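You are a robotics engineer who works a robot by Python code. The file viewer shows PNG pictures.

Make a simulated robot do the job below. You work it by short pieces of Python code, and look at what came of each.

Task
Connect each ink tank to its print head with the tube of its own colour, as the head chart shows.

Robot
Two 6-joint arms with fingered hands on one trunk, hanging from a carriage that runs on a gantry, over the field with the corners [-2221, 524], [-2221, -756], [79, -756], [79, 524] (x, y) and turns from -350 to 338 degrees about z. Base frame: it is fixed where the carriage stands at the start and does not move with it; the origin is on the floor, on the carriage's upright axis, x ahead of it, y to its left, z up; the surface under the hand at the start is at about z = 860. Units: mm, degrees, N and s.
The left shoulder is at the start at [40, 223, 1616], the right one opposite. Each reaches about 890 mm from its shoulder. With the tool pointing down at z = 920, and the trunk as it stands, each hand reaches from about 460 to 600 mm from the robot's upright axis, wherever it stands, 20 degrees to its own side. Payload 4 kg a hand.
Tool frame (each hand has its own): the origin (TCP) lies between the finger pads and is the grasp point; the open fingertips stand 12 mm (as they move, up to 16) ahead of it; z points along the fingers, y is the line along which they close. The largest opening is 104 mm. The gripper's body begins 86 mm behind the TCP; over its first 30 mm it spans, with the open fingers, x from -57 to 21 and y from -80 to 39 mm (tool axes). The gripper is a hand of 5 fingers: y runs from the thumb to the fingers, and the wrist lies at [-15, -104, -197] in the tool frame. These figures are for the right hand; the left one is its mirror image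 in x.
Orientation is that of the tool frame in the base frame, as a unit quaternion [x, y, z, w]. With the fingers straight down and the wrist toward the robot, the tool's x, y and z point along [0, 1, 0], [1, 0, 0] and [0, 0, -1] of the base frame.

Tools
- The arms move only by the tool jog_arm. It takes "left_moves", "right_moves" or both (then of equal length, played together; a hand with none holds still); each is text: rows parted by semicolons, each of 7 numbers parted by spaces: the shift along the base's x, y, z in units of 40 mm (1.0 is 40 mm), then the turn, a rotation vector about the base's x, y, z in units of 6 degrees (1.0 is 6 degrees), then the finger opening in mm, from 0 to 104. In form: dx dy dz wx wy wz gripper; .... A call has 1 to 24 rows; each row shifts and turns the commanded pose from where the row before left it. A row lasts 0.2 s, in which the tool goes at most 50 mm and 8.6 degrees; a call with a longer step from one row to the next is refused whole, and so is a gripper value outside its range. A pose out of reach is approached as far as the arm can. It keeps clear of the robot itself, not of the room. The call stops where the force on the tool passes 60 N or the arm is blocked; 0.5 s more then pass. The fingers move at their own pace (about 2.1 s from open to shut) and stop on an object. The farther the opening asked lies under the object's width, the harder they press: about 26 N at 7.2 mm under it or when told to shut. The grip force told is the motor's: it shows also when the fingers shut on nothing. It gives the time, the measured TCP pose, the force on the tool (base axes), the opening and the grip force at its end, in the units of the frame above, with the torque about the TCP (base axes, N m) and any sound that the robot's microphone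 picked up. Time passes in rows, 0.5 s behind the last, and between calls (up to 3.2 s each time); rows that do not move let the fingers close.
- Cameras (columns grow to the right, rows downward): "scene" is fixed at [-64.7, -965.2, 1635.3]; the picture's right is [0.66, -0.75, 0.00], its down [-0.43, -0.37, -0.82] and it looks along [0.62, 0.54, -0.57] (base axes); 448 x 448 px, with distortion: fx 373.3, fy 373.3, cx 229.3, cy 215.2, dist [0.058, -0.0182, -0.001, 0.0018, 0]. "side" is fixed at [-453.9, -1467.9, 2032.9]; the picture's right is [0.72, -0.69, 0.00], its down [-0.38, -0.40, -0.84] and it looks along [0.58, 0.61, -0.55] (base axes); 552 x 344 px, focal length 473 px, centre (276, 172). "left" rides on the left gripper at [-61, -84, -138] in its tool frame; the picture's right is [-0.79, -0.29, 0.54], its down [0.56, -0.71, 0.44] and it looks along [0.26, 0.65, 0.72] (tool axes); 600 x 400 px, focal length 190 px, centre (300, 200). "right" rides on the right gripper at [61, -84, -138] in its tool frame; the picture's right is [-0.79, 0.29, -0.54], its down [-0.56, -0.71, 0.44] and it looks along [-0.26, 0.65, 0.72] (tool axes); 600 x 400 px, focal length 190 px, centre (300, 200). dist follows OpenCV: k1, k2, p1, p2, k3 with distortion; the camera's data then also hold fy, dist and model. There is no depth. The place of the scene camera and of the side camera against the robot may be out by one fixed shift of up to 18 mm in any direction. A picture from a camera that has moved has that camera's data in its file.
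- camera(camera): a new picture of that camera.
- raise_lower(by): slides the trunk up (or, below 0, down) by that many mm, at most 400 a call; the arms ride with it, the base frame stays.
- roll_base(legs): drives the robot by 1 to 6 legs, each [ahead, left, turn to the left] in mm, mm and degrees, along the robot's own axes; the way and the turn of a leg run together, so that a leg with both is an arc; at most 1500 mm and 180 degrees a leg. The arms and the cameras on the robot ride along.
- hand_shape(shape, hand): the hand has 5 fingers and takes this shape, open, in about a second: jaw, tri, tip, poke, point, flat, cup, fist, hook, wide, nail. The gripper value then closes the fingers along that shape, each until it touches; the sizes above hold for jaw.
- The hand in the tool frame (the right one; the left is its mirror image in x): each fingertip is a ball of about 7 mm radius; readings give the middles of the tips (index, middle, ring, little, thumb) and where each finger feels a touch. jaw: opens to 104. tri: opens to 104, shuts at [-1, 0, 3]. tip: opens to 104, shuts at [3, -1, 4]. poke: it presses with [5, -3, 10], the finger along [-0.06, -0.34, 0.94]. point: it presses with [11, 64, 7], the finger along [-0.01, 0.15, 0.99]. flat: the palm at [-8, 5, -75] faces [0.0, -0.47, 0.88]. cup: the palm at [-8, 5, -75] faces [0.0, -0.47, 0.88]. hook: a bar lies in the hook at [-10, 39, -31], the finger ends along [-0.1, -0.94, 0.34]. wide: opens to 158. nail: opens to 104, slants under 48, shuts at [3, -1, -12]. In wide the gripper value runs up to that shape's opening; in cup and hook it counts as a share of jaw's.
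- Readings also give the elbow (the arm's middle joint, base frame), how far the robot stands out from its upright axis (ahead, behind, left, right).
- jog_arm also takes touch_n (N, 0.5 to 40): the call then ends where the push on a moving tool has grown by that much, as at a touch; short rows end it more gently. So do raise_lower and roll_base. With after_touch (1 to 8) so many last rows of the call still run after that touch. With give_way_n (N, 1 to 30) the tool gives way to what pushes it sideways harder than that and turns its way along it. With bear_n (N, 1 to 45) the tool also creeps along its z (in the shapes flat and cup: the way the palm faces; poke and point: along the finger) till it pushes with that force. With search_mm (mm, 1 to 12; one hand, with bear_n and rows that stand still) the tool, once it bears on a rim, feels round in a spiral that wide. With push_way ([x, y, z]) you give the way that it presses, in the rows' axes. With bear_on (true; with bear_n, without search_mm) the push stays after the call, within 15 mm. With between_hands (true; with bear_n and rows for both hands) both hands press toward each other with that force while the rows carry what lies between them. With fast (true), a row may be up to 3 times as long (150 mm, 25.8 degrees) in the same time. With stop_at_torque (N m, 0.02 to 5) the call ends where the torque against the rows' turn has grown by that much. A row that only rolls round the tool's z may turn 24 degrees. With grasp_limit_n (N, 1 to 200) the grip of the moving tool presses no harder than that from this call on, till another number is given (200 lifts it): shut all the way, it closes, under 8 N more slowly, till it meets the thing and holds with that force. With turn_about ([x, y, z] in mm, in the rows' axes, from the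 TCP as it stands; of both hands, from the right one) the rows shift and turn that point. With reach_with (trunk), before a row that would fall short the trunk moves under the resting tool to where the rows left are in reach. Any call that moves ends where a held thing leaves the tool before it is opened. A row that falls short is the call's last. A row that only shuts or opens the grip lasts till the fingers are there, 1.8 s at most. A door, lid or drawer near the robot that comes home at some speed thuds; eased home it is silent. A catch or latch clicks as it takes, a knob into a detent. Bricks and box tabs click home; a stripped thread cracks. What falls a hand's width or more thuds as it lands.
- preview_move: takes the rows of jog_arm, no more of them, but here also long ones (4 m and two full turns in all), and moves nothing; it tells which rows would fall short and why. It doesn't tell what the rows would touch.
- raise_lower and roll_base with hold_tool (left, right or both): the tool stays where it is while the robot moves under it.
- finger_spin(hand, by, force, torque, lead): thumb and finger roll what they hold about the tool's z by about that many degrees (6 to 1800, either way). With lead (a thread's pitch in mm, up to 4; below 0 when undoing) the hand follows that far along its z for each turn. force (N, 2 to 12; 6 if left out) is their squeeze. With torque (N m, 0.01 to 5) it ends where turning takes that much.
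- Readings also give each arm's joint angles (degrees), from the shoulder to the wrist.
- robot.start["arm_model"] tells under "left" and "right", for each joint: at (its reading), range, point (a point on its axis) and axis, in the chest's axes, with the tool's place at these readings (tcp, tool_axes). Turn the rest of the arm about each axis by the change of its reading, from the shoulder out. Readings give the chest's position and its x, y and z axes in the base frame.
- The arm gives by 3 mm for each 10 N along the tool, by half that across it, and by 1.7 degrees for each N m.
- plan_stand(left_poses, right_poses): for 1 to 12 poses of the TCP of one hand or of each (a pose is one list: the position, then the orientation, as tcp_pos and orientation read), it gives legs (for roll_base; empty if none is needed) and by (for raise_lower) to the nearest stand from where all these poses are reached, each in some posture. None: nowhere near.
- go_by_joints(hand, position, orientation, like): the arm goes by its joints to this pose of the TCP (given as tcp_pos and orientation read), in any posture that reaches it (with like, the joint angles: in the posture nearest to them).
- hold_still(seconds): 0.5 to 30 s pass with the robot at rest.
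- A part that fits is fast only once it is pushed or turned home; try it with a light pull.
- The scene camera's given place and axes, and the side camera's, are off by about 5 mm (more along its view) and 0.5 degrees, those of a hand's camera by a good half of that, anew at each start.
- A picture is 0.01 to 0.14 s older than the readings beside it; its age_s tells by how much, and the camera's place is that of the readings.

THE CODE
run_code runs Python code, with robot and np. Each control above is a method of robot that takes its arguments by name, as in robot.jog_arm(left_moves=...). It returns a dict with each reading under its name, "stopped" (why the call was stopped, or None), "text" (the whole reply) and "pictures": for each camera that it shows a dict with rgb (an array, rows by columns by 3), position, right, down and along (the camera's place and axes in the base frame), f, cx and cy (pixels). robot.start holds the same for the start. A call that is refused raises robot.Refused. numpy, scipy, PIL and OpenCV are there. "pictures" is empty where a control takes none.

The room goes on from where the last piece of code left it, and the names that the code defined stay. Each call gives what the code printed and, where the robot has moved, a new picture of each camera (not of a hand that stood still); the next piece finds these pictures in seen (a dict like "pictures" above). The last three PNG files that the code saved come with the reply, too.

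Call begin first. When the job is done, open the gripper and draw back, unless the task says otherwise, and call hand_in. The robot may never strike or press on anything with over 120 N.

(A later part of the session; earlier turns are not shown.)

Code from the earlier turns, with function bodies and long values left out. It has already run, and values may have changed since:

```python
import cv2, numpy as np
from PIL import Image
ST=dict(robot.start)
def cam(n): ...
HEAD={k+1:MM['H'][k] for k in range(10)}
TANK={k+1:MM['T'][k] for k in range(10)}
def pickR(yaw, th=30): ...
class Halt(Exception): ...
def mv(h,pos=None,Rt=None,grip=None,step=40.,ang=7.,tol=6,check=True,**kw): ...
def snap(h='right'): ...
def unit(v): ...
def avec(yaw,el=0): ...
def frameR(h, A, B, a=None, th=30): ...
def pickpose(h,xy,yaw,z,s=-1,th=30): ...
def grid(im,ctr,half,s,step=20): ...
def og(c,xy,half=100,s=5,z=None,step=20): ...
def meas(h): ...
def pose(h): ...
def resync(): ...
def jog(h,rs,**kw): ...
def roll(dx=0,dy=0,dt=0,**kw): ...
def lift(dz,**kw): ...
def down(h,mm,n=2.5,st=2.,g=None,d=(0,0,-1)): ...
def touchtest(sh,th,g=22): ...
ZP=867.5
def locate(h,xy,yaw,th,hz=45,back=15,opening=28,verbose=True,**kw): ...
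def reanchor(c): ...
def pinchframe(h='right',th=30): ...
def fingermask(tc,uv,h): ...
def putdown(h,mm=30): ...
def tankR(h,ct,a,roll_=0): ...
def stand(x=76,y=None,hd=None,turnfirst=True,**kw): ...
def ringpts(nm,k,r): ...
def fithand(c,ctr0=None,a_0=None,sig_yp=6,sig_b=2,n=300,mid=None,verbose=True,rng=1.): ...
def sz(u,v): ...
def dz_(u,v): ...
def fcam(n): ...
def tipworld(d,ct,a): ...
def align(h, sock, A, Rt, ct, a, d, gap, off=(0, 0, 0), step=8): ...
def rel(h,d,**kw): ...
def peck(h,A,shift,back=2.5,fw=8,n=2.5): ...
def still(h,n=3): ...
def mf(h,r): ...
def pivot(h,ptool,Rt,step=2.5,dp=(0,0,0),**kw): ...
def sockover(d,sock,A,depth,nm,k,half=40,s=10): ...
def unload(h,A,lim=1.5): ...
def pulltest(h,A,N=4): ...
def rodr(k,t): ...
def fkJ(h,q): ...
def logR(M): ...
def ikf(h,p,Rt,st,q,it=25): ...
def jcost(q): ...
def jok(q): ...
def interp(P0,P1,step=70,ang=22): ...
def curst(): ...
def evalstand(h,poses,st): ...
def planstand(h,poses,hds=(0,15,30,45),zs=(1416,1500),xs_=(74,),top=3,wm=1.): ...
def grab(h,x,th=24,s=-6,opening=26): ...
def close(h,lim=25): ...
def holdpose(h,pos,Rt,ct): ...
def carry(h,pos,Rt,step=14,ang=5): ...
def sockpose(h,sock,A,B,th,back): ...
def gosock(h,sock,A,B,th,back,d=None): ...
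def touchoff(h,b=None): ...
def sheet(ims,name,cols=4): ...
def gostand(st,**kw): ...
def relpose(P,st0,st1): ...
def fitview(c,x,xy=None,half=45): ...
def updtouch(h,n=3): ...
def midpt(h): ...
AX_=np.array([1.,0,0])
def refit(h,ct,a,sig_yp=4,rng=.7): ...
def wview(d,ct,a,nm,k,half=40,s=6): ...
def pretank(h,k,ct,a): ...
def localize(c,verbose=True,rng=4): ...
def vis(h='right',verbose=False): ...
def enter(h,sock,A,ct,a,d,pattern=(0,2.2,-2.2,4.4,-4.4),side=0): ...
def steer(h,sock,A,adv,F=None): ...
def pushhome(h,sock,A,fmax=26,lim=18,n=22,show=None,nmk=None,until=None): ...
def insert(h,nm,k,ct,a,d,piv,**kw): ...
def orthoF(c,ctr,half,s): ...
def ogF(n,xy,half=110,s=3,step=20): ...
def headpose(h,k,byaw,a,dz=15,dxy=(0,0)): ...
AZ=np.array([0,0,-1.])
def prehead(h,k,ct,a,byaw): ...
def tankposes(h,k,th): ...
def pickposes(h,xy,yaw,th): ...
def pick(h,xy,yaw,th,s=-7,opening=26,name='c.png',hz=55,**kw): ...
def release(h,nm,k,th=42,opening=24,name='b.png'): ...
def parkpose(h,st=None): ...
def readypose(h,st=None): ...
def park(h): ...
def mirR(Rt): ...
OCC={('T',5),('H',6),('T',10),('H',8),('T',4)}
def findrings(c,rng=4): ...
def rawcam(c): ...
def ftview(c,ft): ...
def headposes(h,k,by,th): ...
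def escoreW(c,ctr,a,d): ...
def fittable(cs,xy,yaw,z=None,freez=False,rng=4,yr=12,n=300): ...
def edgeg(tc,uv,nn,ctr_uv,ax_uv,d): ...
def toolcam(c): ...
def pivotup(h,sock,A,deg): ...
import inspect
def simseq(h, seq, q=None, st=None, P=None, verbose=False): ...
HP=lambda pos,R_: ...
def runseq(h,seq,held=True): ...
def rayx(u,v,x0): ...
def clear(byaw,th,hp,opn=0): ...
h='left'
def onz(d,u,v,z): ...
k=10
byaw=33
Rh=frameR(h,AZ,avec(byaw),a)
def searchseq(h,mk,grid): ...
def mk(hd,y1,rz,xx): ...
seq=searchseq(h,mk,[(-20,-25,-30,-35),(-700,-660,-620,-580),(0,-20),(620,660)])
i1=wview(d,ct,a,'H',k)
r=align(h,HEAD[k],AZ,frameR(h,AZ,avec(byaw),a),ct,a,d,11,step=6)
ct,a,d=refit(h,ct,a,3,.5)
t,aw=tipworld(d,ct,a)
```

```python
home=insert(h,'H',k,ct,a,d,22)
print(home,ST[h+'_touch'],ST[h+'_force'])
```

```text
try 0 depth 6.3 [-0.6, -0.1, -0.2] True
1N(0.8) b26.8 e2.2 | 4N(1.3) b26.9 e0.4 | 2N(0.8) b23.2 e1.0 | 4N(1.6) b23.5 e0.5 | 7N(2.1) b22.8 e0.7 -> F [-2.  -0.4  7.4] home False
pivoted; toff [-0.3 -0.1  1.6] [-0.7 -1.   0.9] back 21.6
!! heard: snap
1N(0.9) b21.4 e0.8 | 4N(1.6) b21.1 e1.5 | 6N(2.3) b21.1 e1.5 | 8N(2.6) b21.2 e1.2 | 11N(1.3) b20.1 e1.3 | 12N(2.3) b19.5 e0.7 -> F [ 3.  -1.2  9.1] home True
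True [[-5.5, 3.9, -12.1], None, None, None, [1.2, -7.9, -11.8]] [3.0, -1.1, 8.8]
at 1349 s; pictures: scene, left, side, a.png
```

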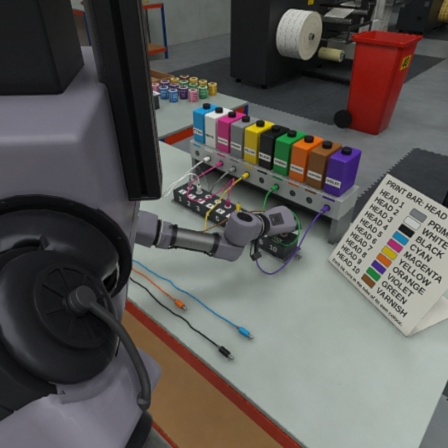

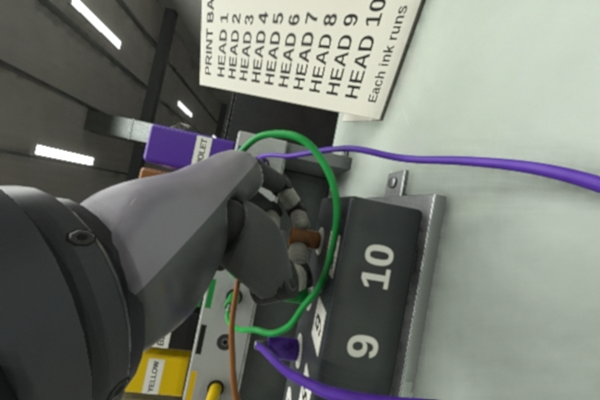

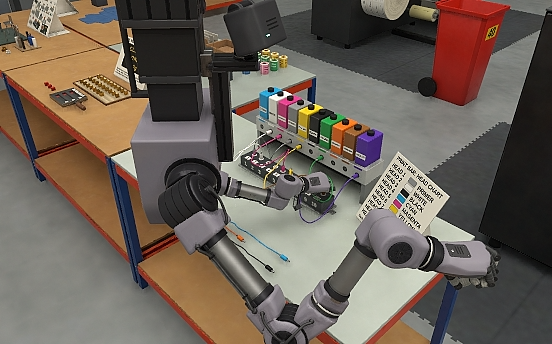

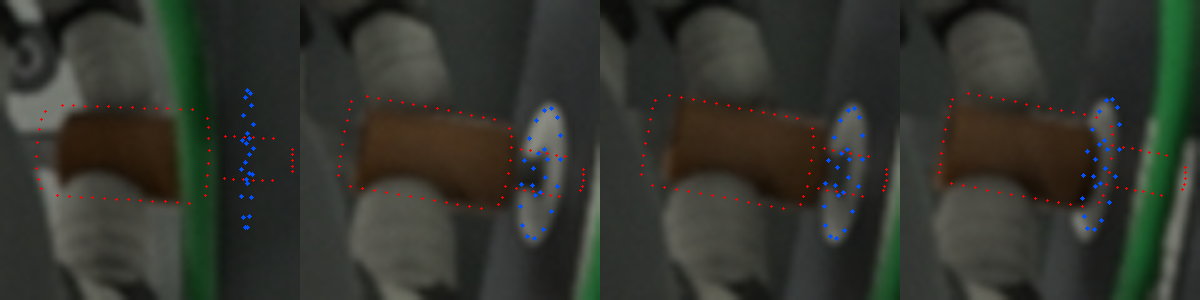

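```python
src=inspect.getsource(release).replace("name='b.png'):","name='b.png',out=None):").replace("    else: r=rel(h,-b_w*25+[0,0,70],step=14)","    else:\n        if out: rel(h,-b_w*out[0]+[0,0,out[1]],step=8)\n        r=rel(h,-b_w*25+[0,0,70],step=14)");exec(src)
release(h,'H',k,opening=22,out=(35,15)); OCC.add(('H',k))
c=snap(h);Image.fromarray(c['rgb']).resize((1200,800),Image.BICUBIC).save('c.png')
```

```text
pull 3.71 after opening [0.6, -0.3, -0.4] None
[9.3, 20.1, -20.3] None
at 1360 s; pictures: scene, left, side, b.png, c.png
```

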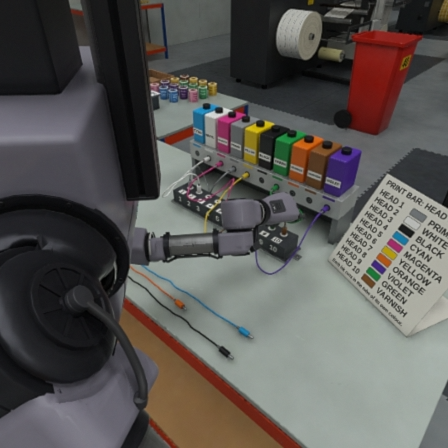

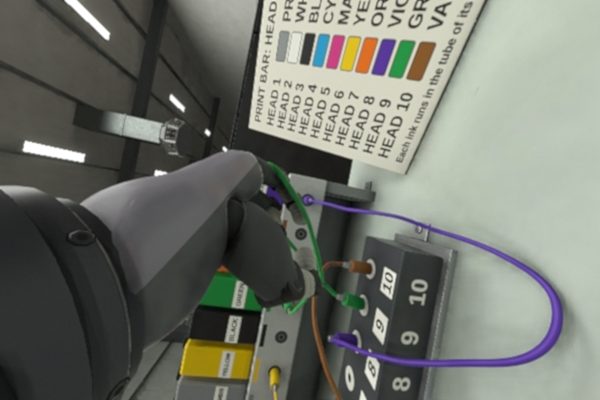

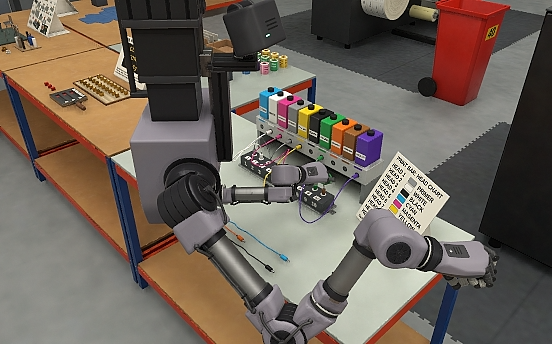

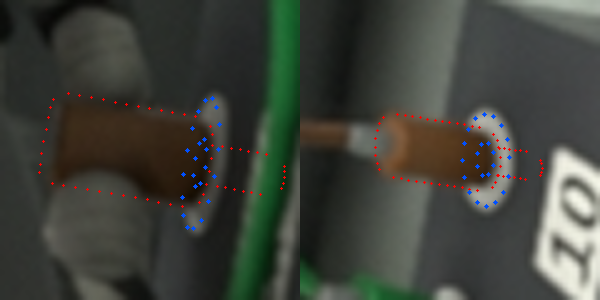

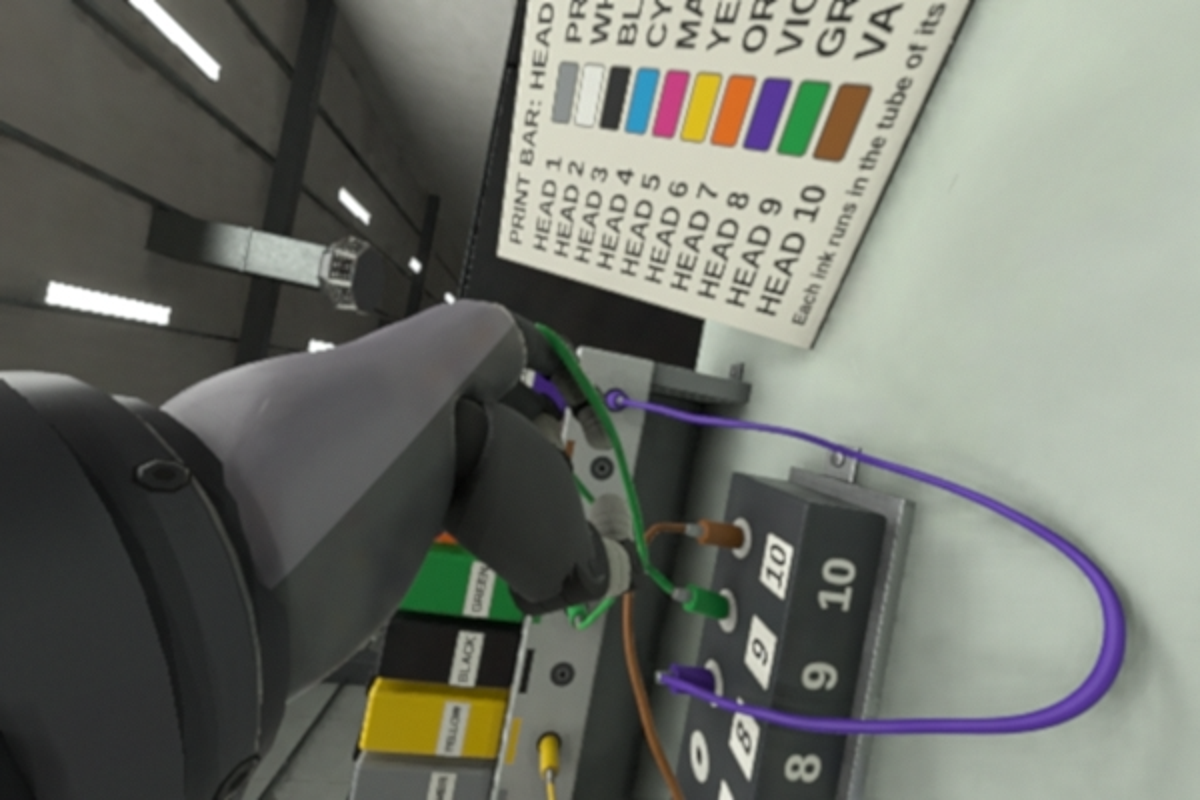

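```python
r=rel(h,(10,14,-26),step=8);print(r[h+'_force'],r.get(h+'_touch'),pose(h)[0],r['text'][-300:])
c=snap(h);Image.fromarray(c['rgb'][80:380,180:480]).resize((1200,1200),Image.BICUBIC).save('a.png')
s1=cam('scene')['rgb'];s2=cam('side')['rgb']
Image.fromarray(np.hstack([np.array(Image.fromarray(s1[170:290,230:350]).resize((720,720),Image.BICUBIC)),np.array(Image.fromarray(s2[130:230,260:360]).resize((720,720),Image.BICUBIC))])).save('b.png')
```

```text
[1.0, 1.9, -2.1] None [ 678.5 -522.6 1001.2] turn about the tool's z of: [120.0, -160.0]
trunk travel left (down, up): [-591.0, 209.0]
robot x, y, heading: [70.5, -565.2, -41.7]
stands out: [658.0, 106.0, 452.0, 446.0]
chest position: [75.6, -564.6, 1418.2]
chest axes: [[0.7436, -0.6687, -0.0002], [0.6687, 0.7436, 0.0002], [0.0, -0.0002, 1.0]]
at 1362 s; pictures: scene, left, side, a.png, b.png
```

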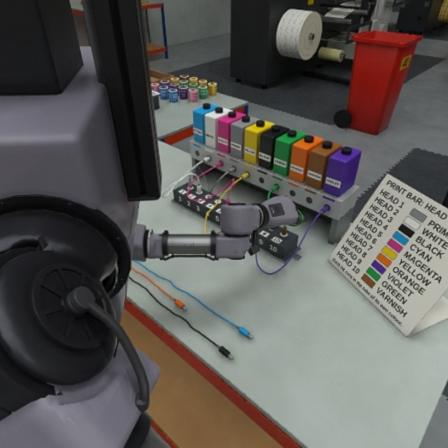

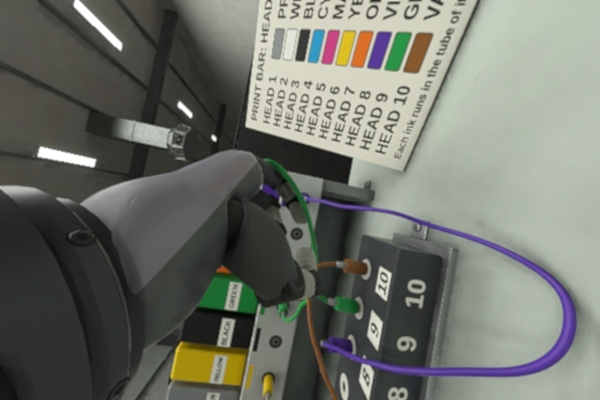

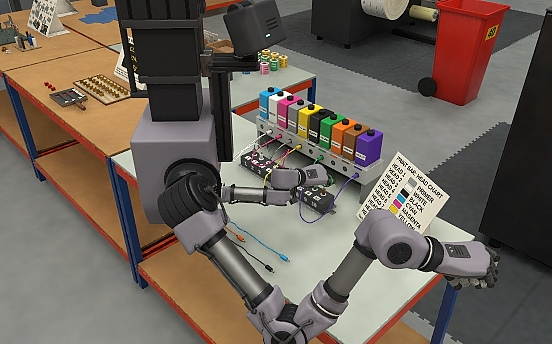

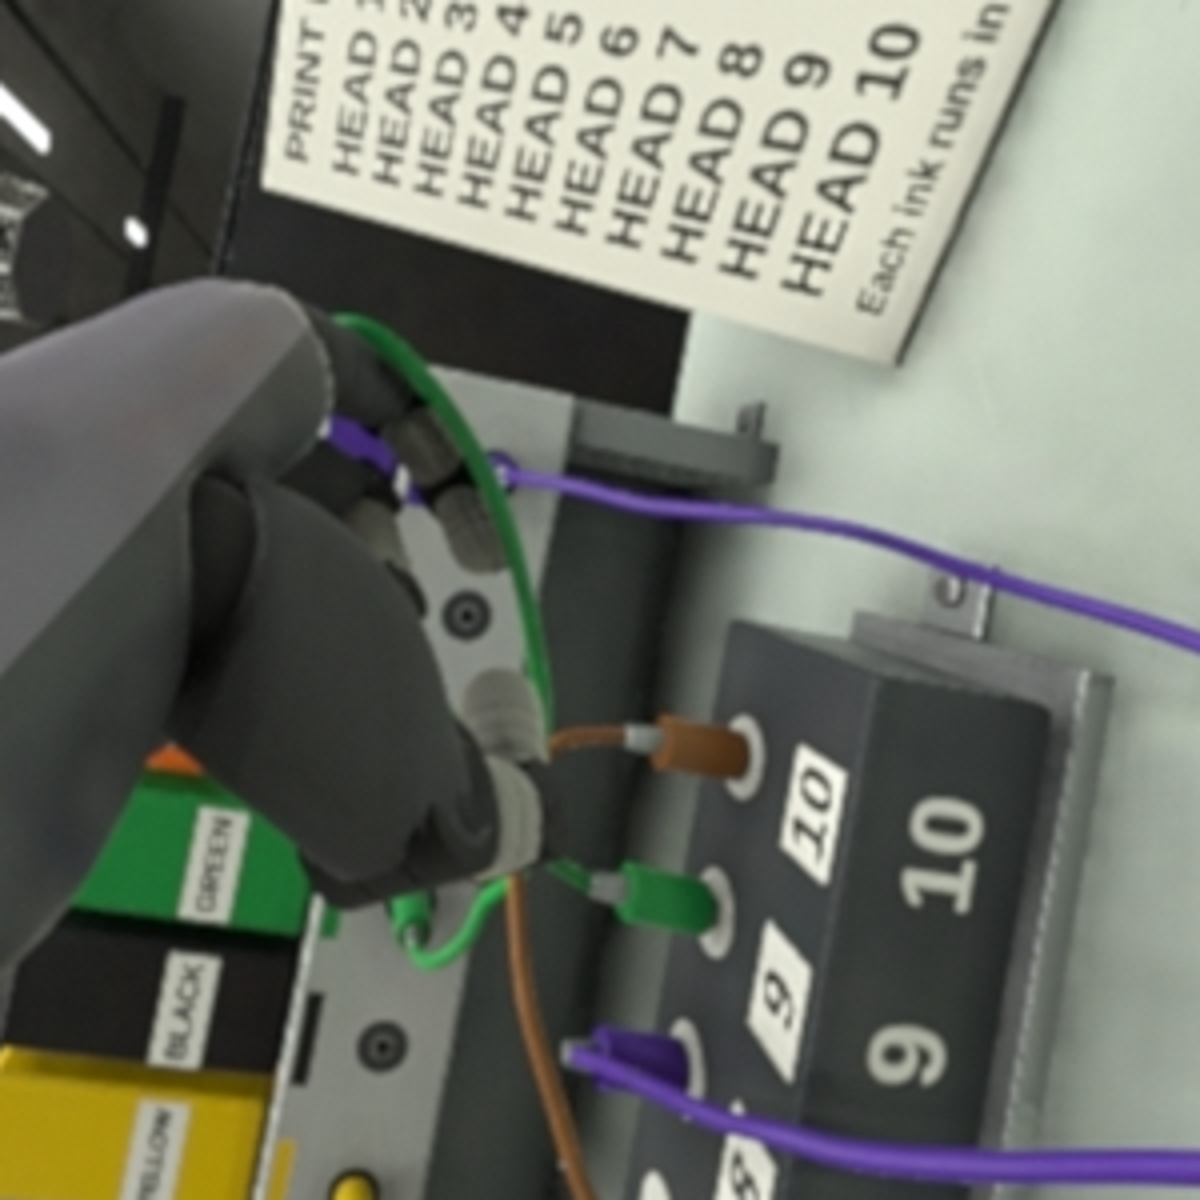

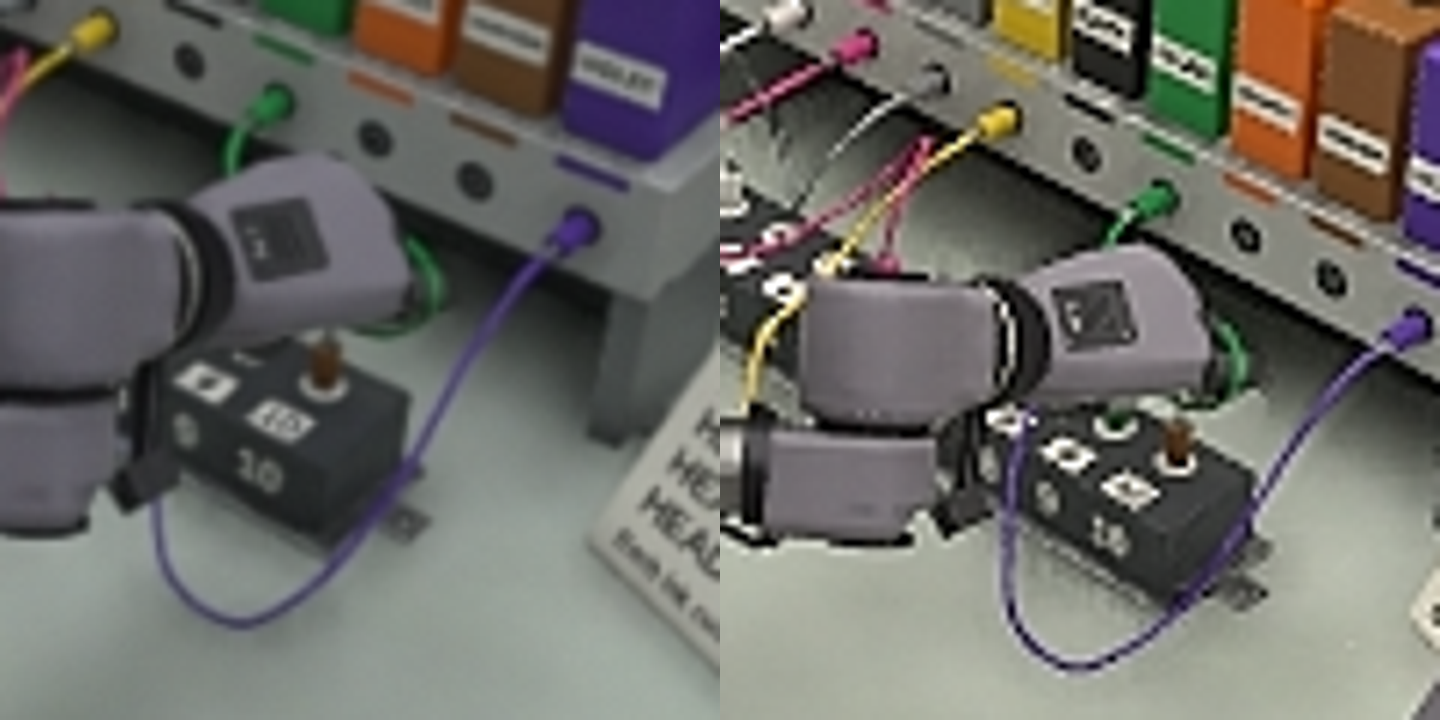

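```python
r=rel(h,(-12,30,-8),step=6,touch_n=5);print(r['stopped'],r[h+'_force'],r.get(h+'_touch'),pose(h)[0])
i1=snap(h)['rgb']
r=rel(h,(-35,25,0),step=6,touch_n=4);print(r['stopped'],r[h+'_force'],r.get(h+'_touch'),pose(h)[0])
i2=snap(h)['rgb']
def look(i1,i2,name='a.png'):
    Image.fromarray(np.hstack([i1[80:380,180:480],i2[80:380,180:480]])).resize((1500,750),Image.BICUBIC).save(name)
def fixedcrops(s_box=(230,170,350,290),d_box=(260,130,360,230),name='b.png'):
    s1=Image.fromarray(cam('scene')['rgb']).crop(s_box).resize((720,720),Image.BICUBIC);s2=Image.fromarray(cam('side')['rgb']).crop(d_box).resize((720,720),Image.BICUBIC)
    Image.fromarray(np.hstack([np.array(s1),np.array(s2)])).save(name)
look(i1,i2);fixedcrops()
```

```text
None [0.2, 0.4, -0.3] None [ 666.6 -492.9  993.7]
None [0.2, -0.5, 0.1] None [ 631.3 -468.3  994. ]
at 1366 s; pictures: scene, left, side, a.png, b.png
```

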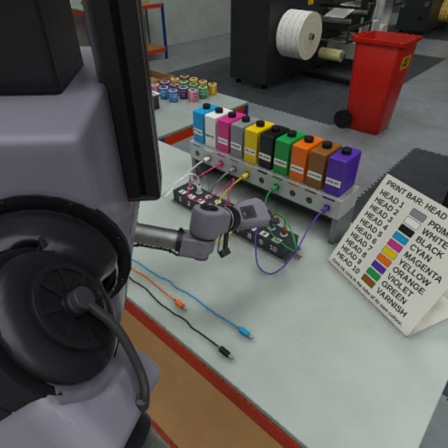

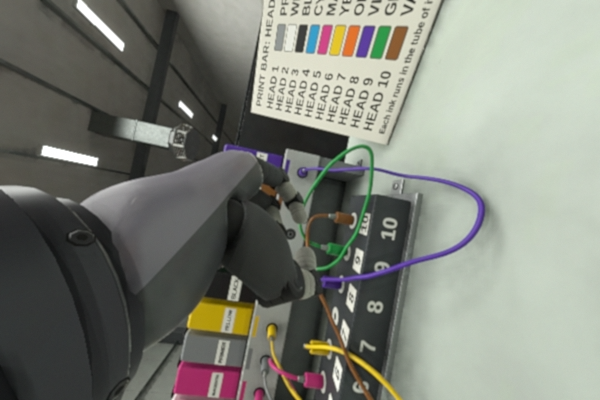

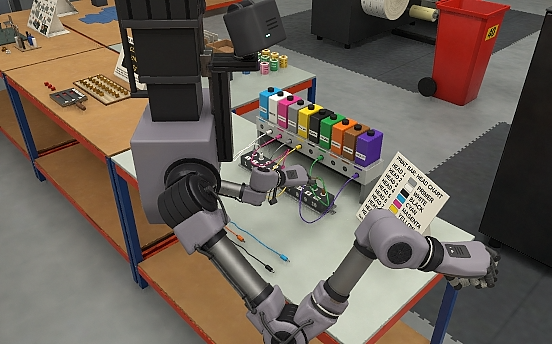

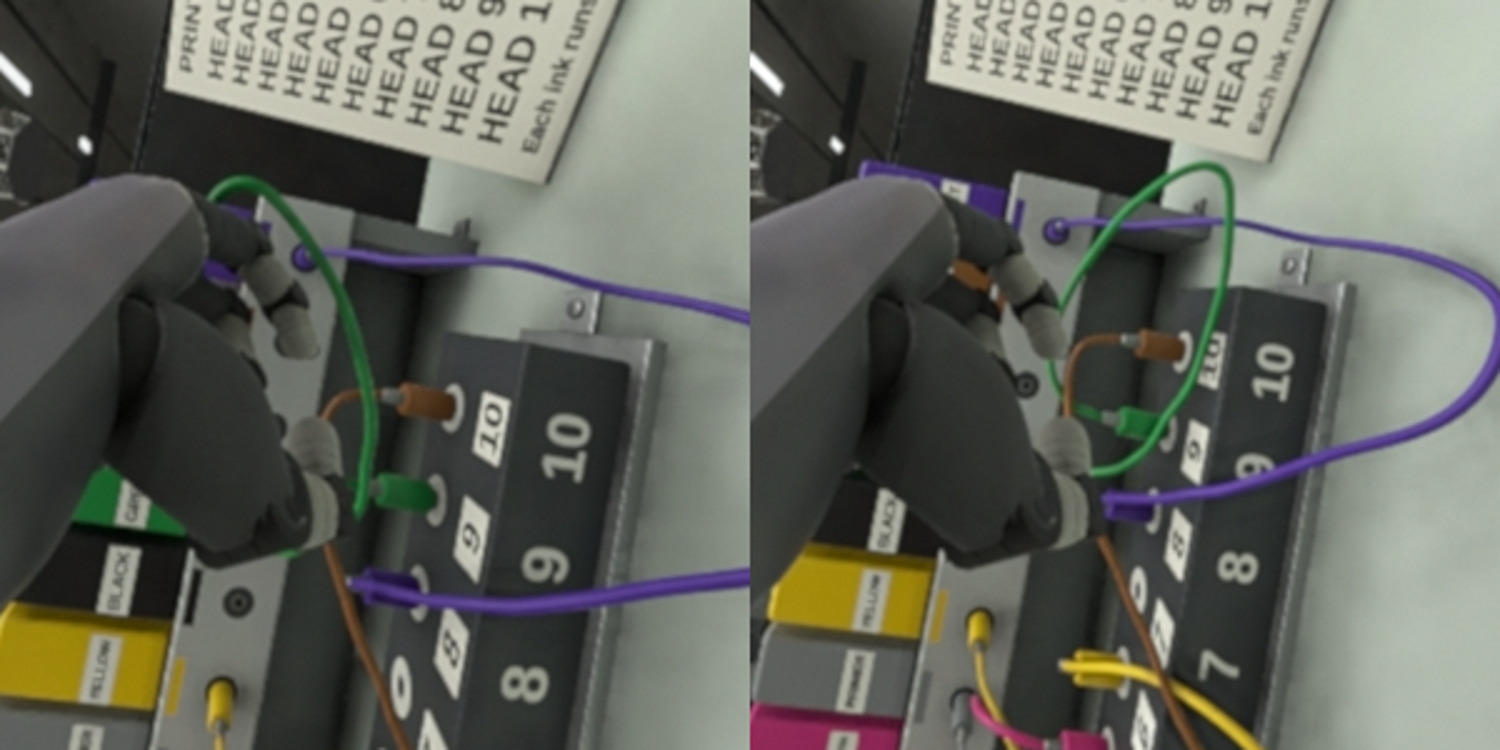

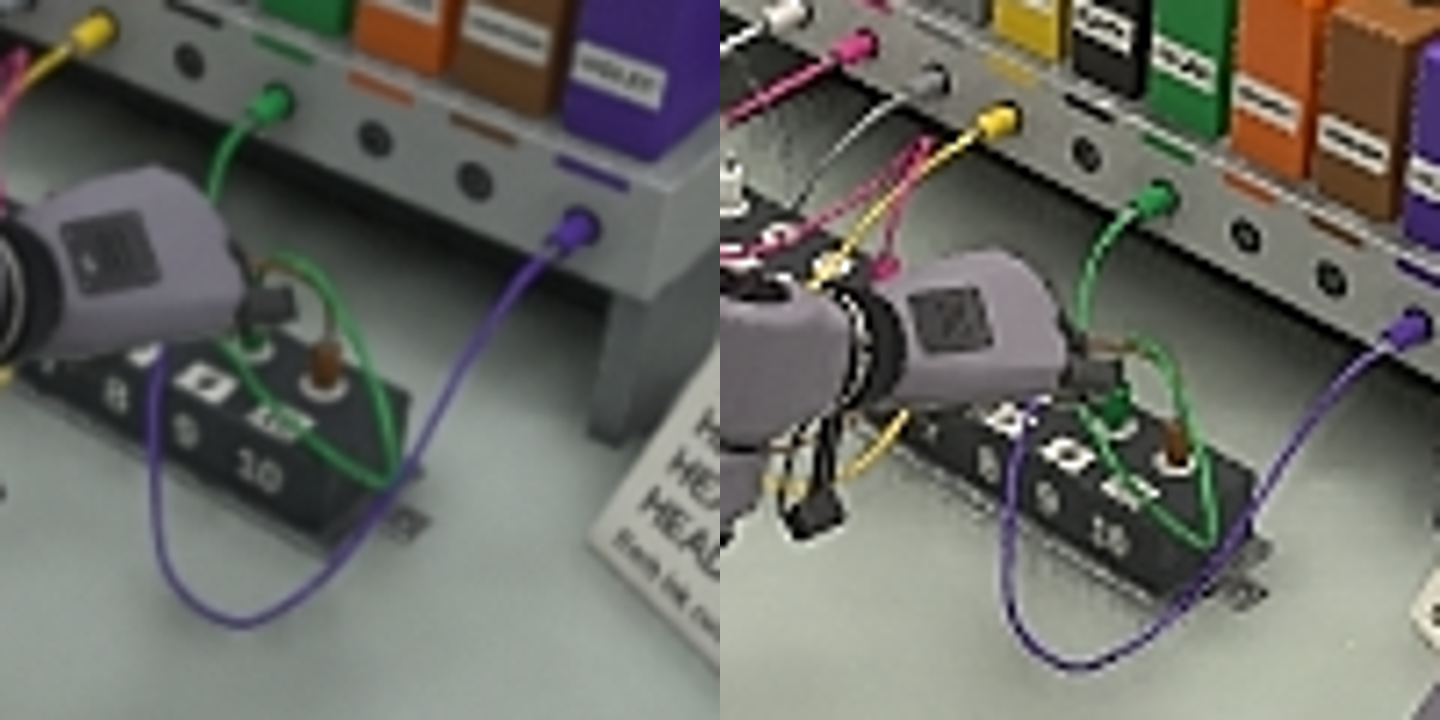

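```python
def soft(h,dv,step=10,n=5):
    r=rel(h,dv,step=step,touch_n=n)
    if r['stopped']: raise Halt('snag? %s %s'%(r[h+'_force'],r['stopped']))
    return r
def release(h,nm,k,th=42,opening=22,name='b.png',out=None):
    sock=(HEAD if nm=='H' else TANK)[k];A=np.array([0,0,-1.]) if nm=='H' else AX_
    rel(h,A*1.2);unload(h,A);F=pulltest(h,A,3.5);d,w=vis(h);i1=sockover(d,sock,A,14.2,nm,k,30,5)
    unload(h,A);jog(h,[[0,0,0,0,0,0,opening]]);OCC.add((nm,k));print('pull',F@A)
    p,Rm=pose(h);b_w=Rm@pinchframe(h,th)[3];b_w=unit(b_w-(b_w@A)*A)
    r=soft(h,-b_w*24-A*(10 if nm=='T' else 16),step=6);print('after opening',r[h+'_force'],r.get(h+'_touch'))
    if nm=='T': r=soft(h,(-55,0,55))
    else:
        if out: soft(h,-b_w*out[0]+[0,0,out[1]])
        r=soft(h,-b_w*25+[0,0,70])
    print(r[h+'_force'],r.get(h+'_touch'))
    d,w=vis(h);i2=sockover(d,sock,A,14.2,nm,k,30,5);Image.fromarray(np.hstack([i1,i2])).save(name)
soft(h,(-10,-30,15))
d,w=vis(h,True);ims=[sockover(d,HEAD[kk],AZ,14.2,'H',kk,30,6) for kk in (8,9,10)]
soft(h,(0,0,60))
d,w=vis(h,True)
Image.fromarray(np.hstack(ims+[sockover(d,TANK[7],AX_,14.2,'T',7,30,6)])).save('a.png')
Image.fromarray(d['rgb']).resize((1200,800),Image.BICUBIC).save('b.png')
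```

```text
rings H7 T6  rms 0.09 tcp shift [-0.5  2.4  1.7] rot [0.19, 0.08, -0.06]
rings H7 T6 T8 T9  rms 0.04 tcp shift [0.1 1.  0.7] rot [-0.12, 0.04, -0.05]
at 1371 s; pictures: scene, left, side, a.png, b.png
```

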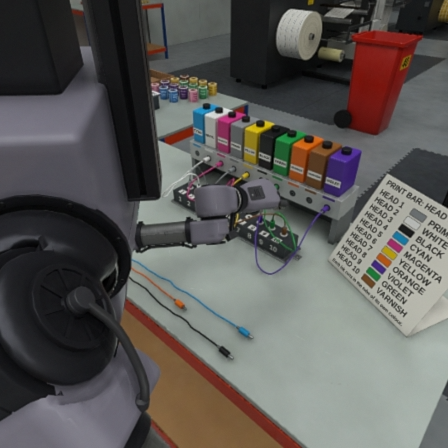

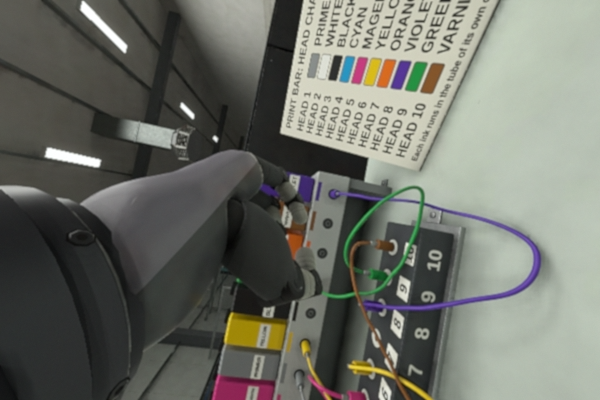

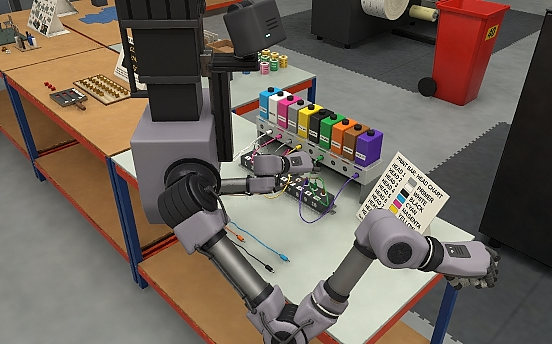

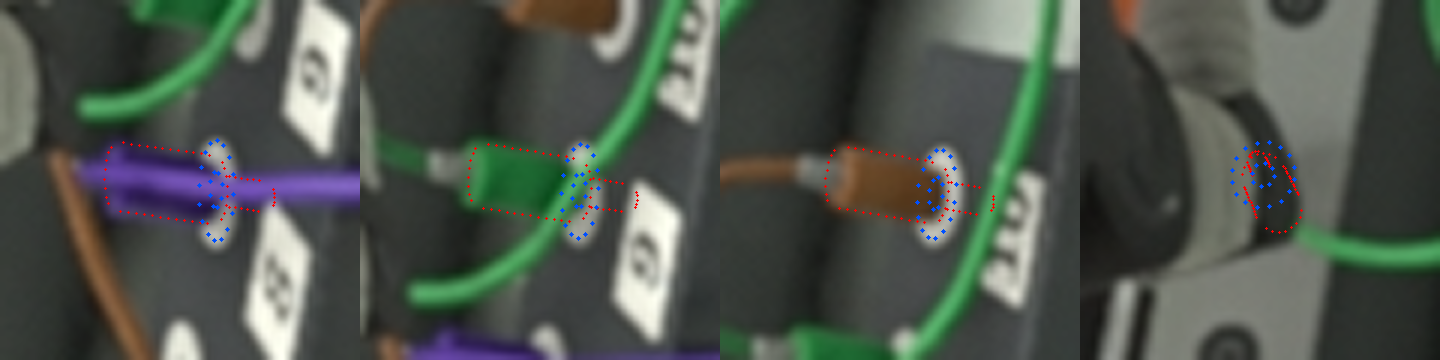

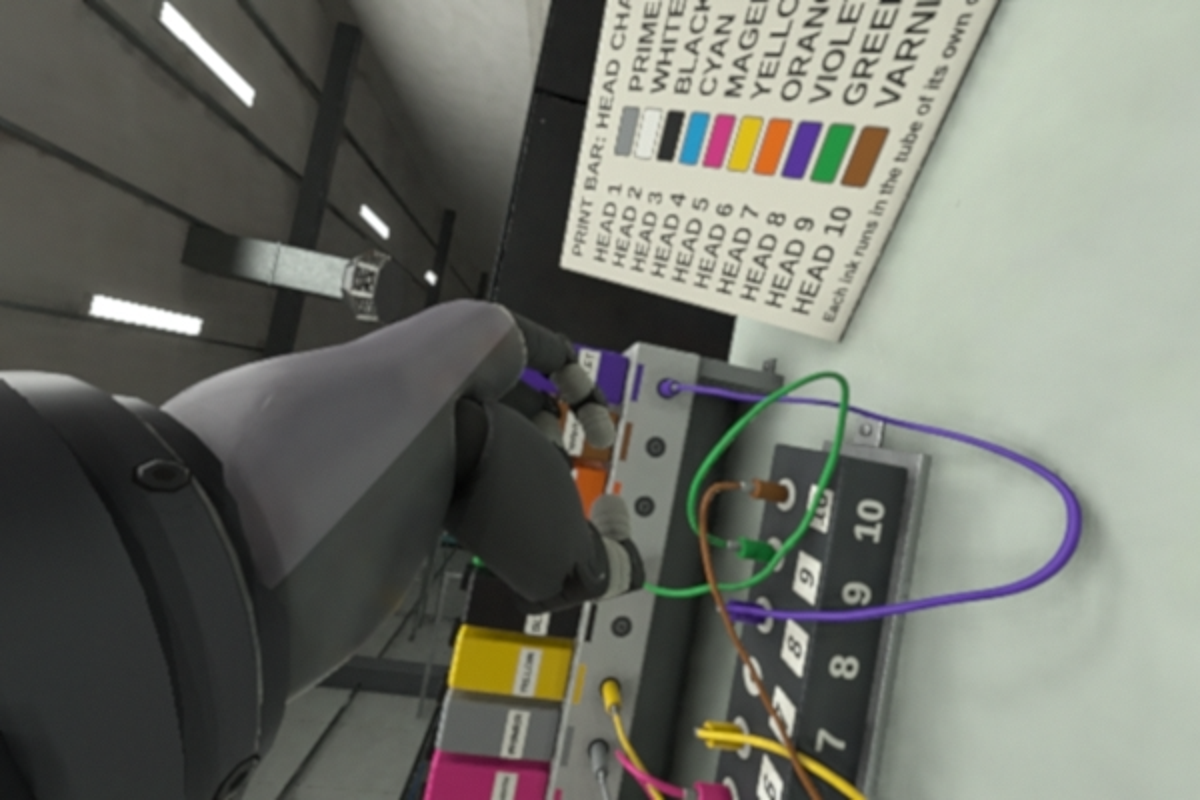

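```python
stand(74,-565,0)
park('left')
stand(74,150,0)
Image.fromarray(ogF('scene',(480,-150),200,2.5)).save('a.png')
```

```text
at 1381 s; pictures: scene, right, left, side, a.png
```

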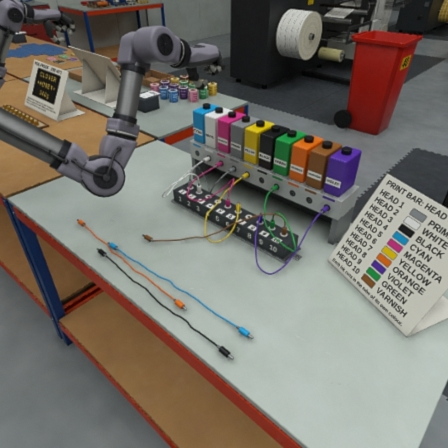

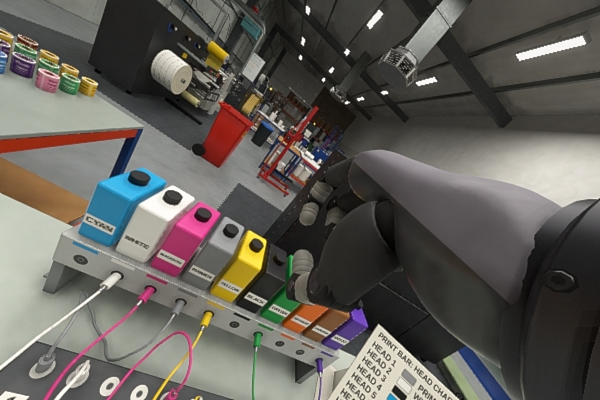

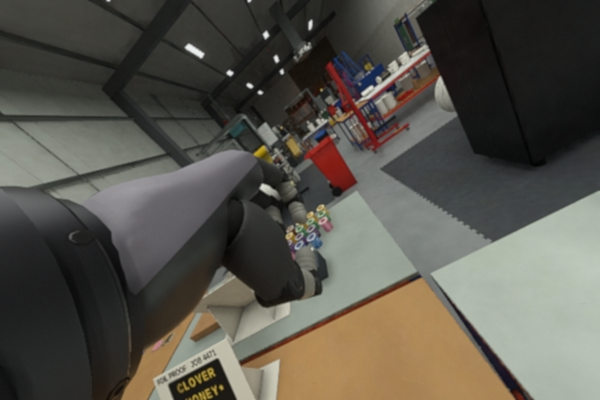

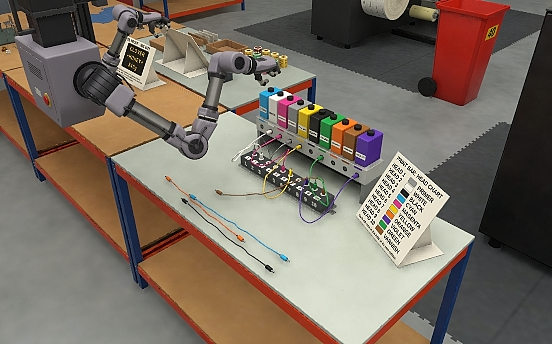

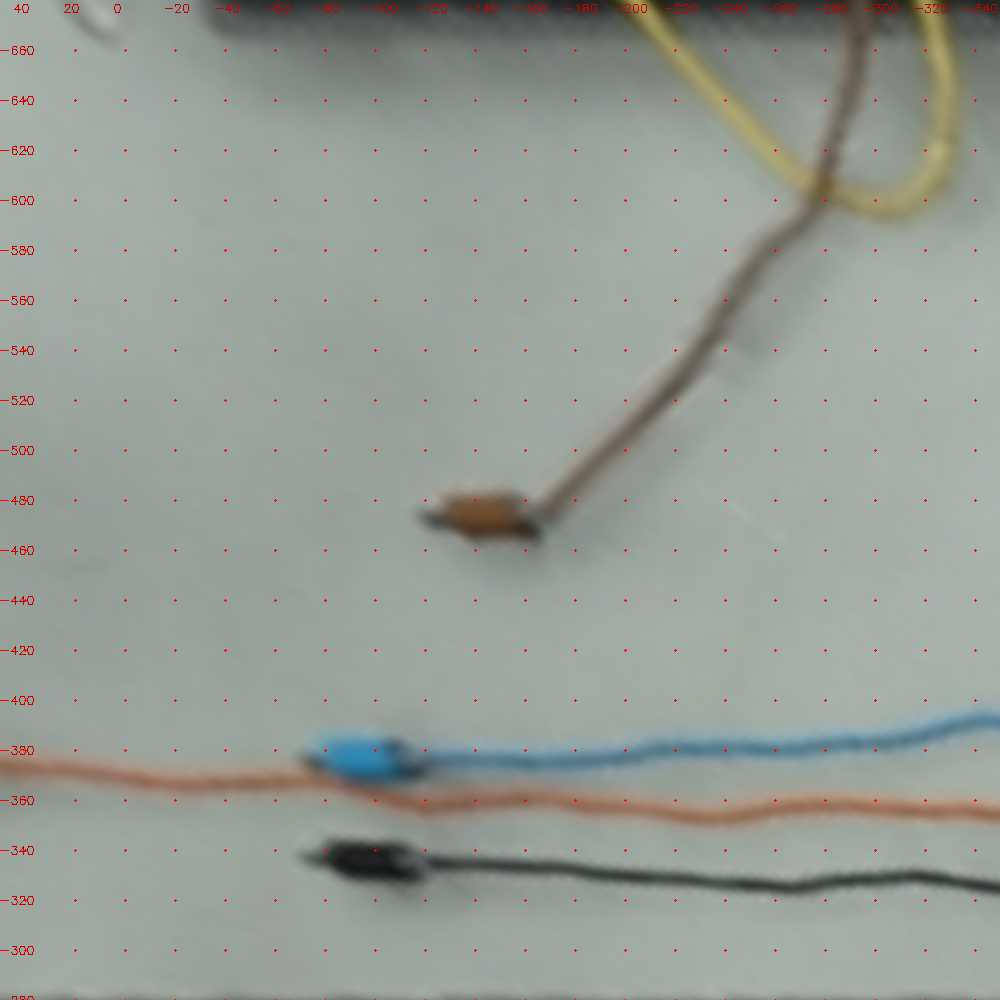

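```python
h='right'
mv(h,*readypose(h))
mv(h,*pickpose(h,(471,-145),87,ZP+120,s=-24,th=27))
ct,a=pick(h,(471,-145),87,27,s=-7,opening=24,rng=6)
p,Rm=pose(h);carry(h,p+Rm@pinchframe(h)[0]+[20,-20,90],Rm)
pc=pinchframe(h)[0];Rt=tankR(h,ct,a)
def mk(y1,yaw,hd,y2):
    return [('mv',HP((570,-160,1060),pickR(yaw,24))),('ride',(74,y1,0,1416)),('hold',(74,y2,0,1416)),('hold',(74,y2,hd,1416)),('mv',HP(TANK[9]+[-190,-30,75],Rt)),('mv',HP(TANK[9]+[-20,0,0],Rt))]
seq=searchseq(h,mk,[(-220,),(80,60),(12,16),(-160,-120,-80)])
```

```text
plug [ 470.6 -147.    93. ] score 4.67
down: tip heights [7.7 8.7] touch [[2.8, 20.8, -5.8], None, None, None, None] ok True
heights at close [ 8.3 10.4]
{'tcp_pos': [470.9, -149.7, 869.5], 'force': [-0.4, 0.0, 0.5], 'mean force': [0.05, 0.02, -0.34], 'torque': [0.01, 0.03, 0.03], 'grip_width': 8.5, 'grip_force': 11.3, 'touch': [[5.2, 5.4, -11.3], None, None, None, [1.3, -9.4, -12.5]]} [[5.9, 9.0, -12.5], [0.3, -14.3, -13.6]] []
touch off [-0.2  0.   1.5]
inhand ctr [ 7.8 -4.6 -9.7] a [0.862, -0.3, 0.41] tip [ 31.3 -12.7   1.5] s 5.4 score 4.42 yaw -4.5 theta 23.7
[] 0
at 1396 s; pictures: scene, right, side, c.png
```

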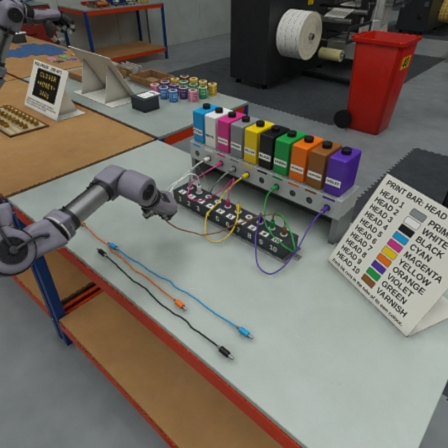

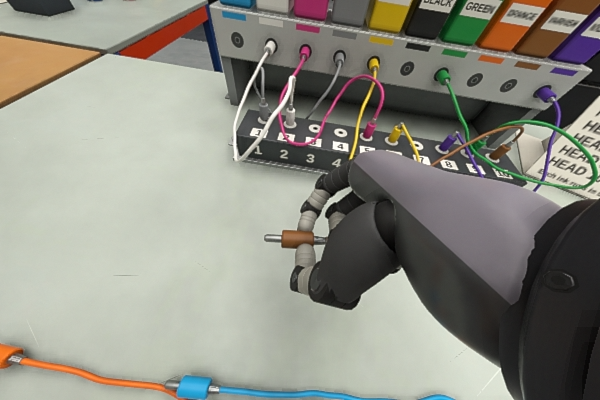

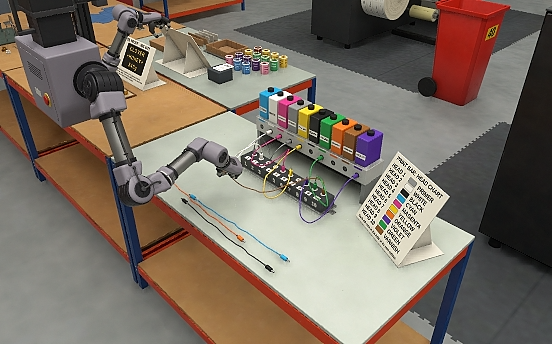

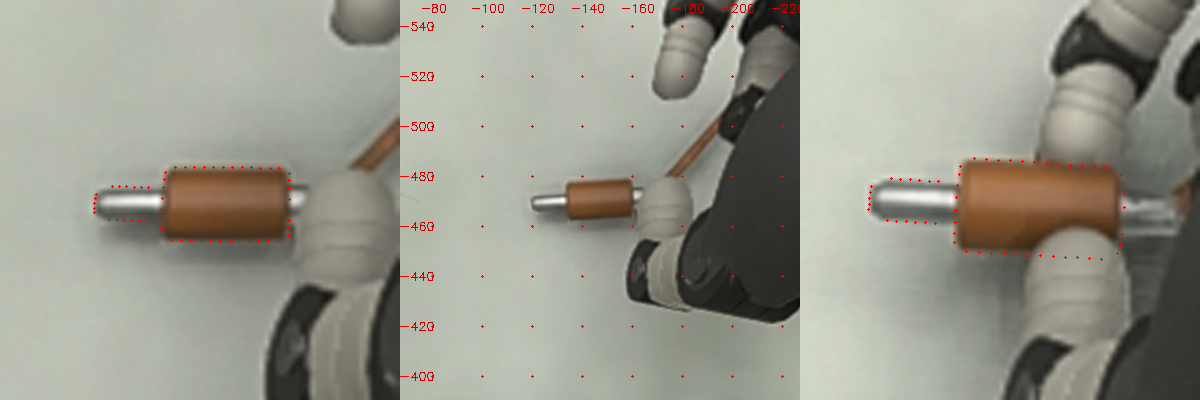

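```python
simseq(h,mk(-220,80,12,-120),verbose=True)
def mk(y1,yaw,hd,y2,xx):
    return [('mv',HP((xx,-160,1050),pickR(yaw,24))),('ride',(74,y1,0,1416)),('mv',HP(TANK[9]+[-190,-20,65],pickR(45,20))),('hold',(74,y2,0,1416)),('hold',(74,y2,hd,1416)),('mv',HP(TANK[9]+[-150,0,55],Rt)),('mv',HP(TANK[9]+[-20,0,0],Rt))]
seq=searchseq(h,mk,[(-200,),(85,),(10,15),(-160,-120,-80),(580,)])
```

```text
mv [76.0, 161.0, -1.0, 1418.0] [571.0, -158.0, 1047.0] [2, 28, 117, 35, -73, 32] 0.0
ride [74.0, -220.0, 0.0, 1416.0] [573.0, -534.0, 1045.0] [2, 28, 117, 35, -73, 32] 0.0
hold [74.0, -120.0, 0.0, 1416.0] [573.0, -534.0, 1045.0] [-2, 49, 109, 54, -57, 31] 0.0
fail hold [  74. -120.   12. 1416.] [-39.0, 84.0, 0.0, 109.0, 38.0, -16.0, 76.0]
[(np.float64(0.7), (-200, 85, 15, -80, 580)), (np.float64(1.5), (-200, 85, 15, -120, 580)), (np.float64(2.0), (-200, 85, 10, -160, 580)), (np.float64(2.3), (-200, 85, 15, -160, 580))] 4
mv [76.0, 161.0, -1.0, 1418.0] [581.0, -158.0, 1037.0] [4, 28, 113, 39, -72, 25] 0.0
ride [74.0, -200.0, 0.0, 1416.0] [583.0, -513.0, 1035.0] [4, 28, 113, 39, -72, 25] 0.0
mv [74.0, -200.0, 0.0, 1416.0] [650.0, -521.0, 1045.0] [16, 4, 102, -10, -79, 50] 0.1
hold [74.0, -80.0, 0.0, 1416.0] [650.0, -521.0, 1045.0] [15, 25, 97, 10, -73, 54] 0.1
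hold [74.0, -80.0, 15.0, 1416.0] [650.0, -521.0, 1045.0] [-35, 79, 108, 19, -46, 118] 0.1
mv [74.0, -80.0, 15.0, 1416.0] [690.0, -497.0, 1036.0] [14, 40, 92, 23, -101, 131] 0.7
mv [74.0, -80.0, 15.0, 1416.0] [820.0, -497.0, 981.0] [53, 25, 26, 1, -72, 114] 0.7
at 1396 s; pictures: none, as the robot has not moved
```

```python
seq=mk(-200,85,15,-100,580);print(simseq(h,seq)[0])
runseq(h,seq[:-1])
c=snap(h);Image.fromarray(c['rgb']).resize((1200,800),Image.BICUBIC).save('a.png');fixedcrops()
```

```text
1.1005503401891774
mv [76.0, 161.0, -1.0, 1418.0] [581.0, -158.0, 1038.0] [4.9, 26.7, 0.0, 113.0, 38.8, -73.0, 24.4] [0.8, 0.6, 1.1]
ride [74.0, -199.0, -0.0, 1417.0] [581.0, -518.0, 1039.0] [4.8, 26.8, 0.0, 113.0, 38.9, -72.9, 24.5] [-0.4, -0.7, -0.4]
mv [74.0, -199.0, -0.0, 1418.0] [650.0, -521.0, 1045.0] [16.7, 2.5, 0.0, 101.0, -10.9, -78.5, 49.6] [0.6, 0.1, 0.1]
hold [70.0, -102.0, -1.0, 1418.0] [650.0, -520.0, 1046.0] [15.9, 19.9, 0.0, 97.8, 5.6, -74.8, 52.8] [-1.5, -0.5, -0.5]
hold [72.0, -101.0, 15.0, 1418.0] [646.0, -523.0, 1047.0] [-22.1, 64.0, 0.0, 110.8, 18.8, -57.9, 101.3] [0.7, 0.7, -0.1]
mv [72.0, -101.0, 15.0, 1418.0] [690.0, -496.0, 1035.0] [16.3, 35.2, 0.0, 92.5, 18.8, -103.5, 129.7] [1.1, -1.3, 0.0]
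at 1413 s; pictures: scene, right, left, side, a.png, b.png
```

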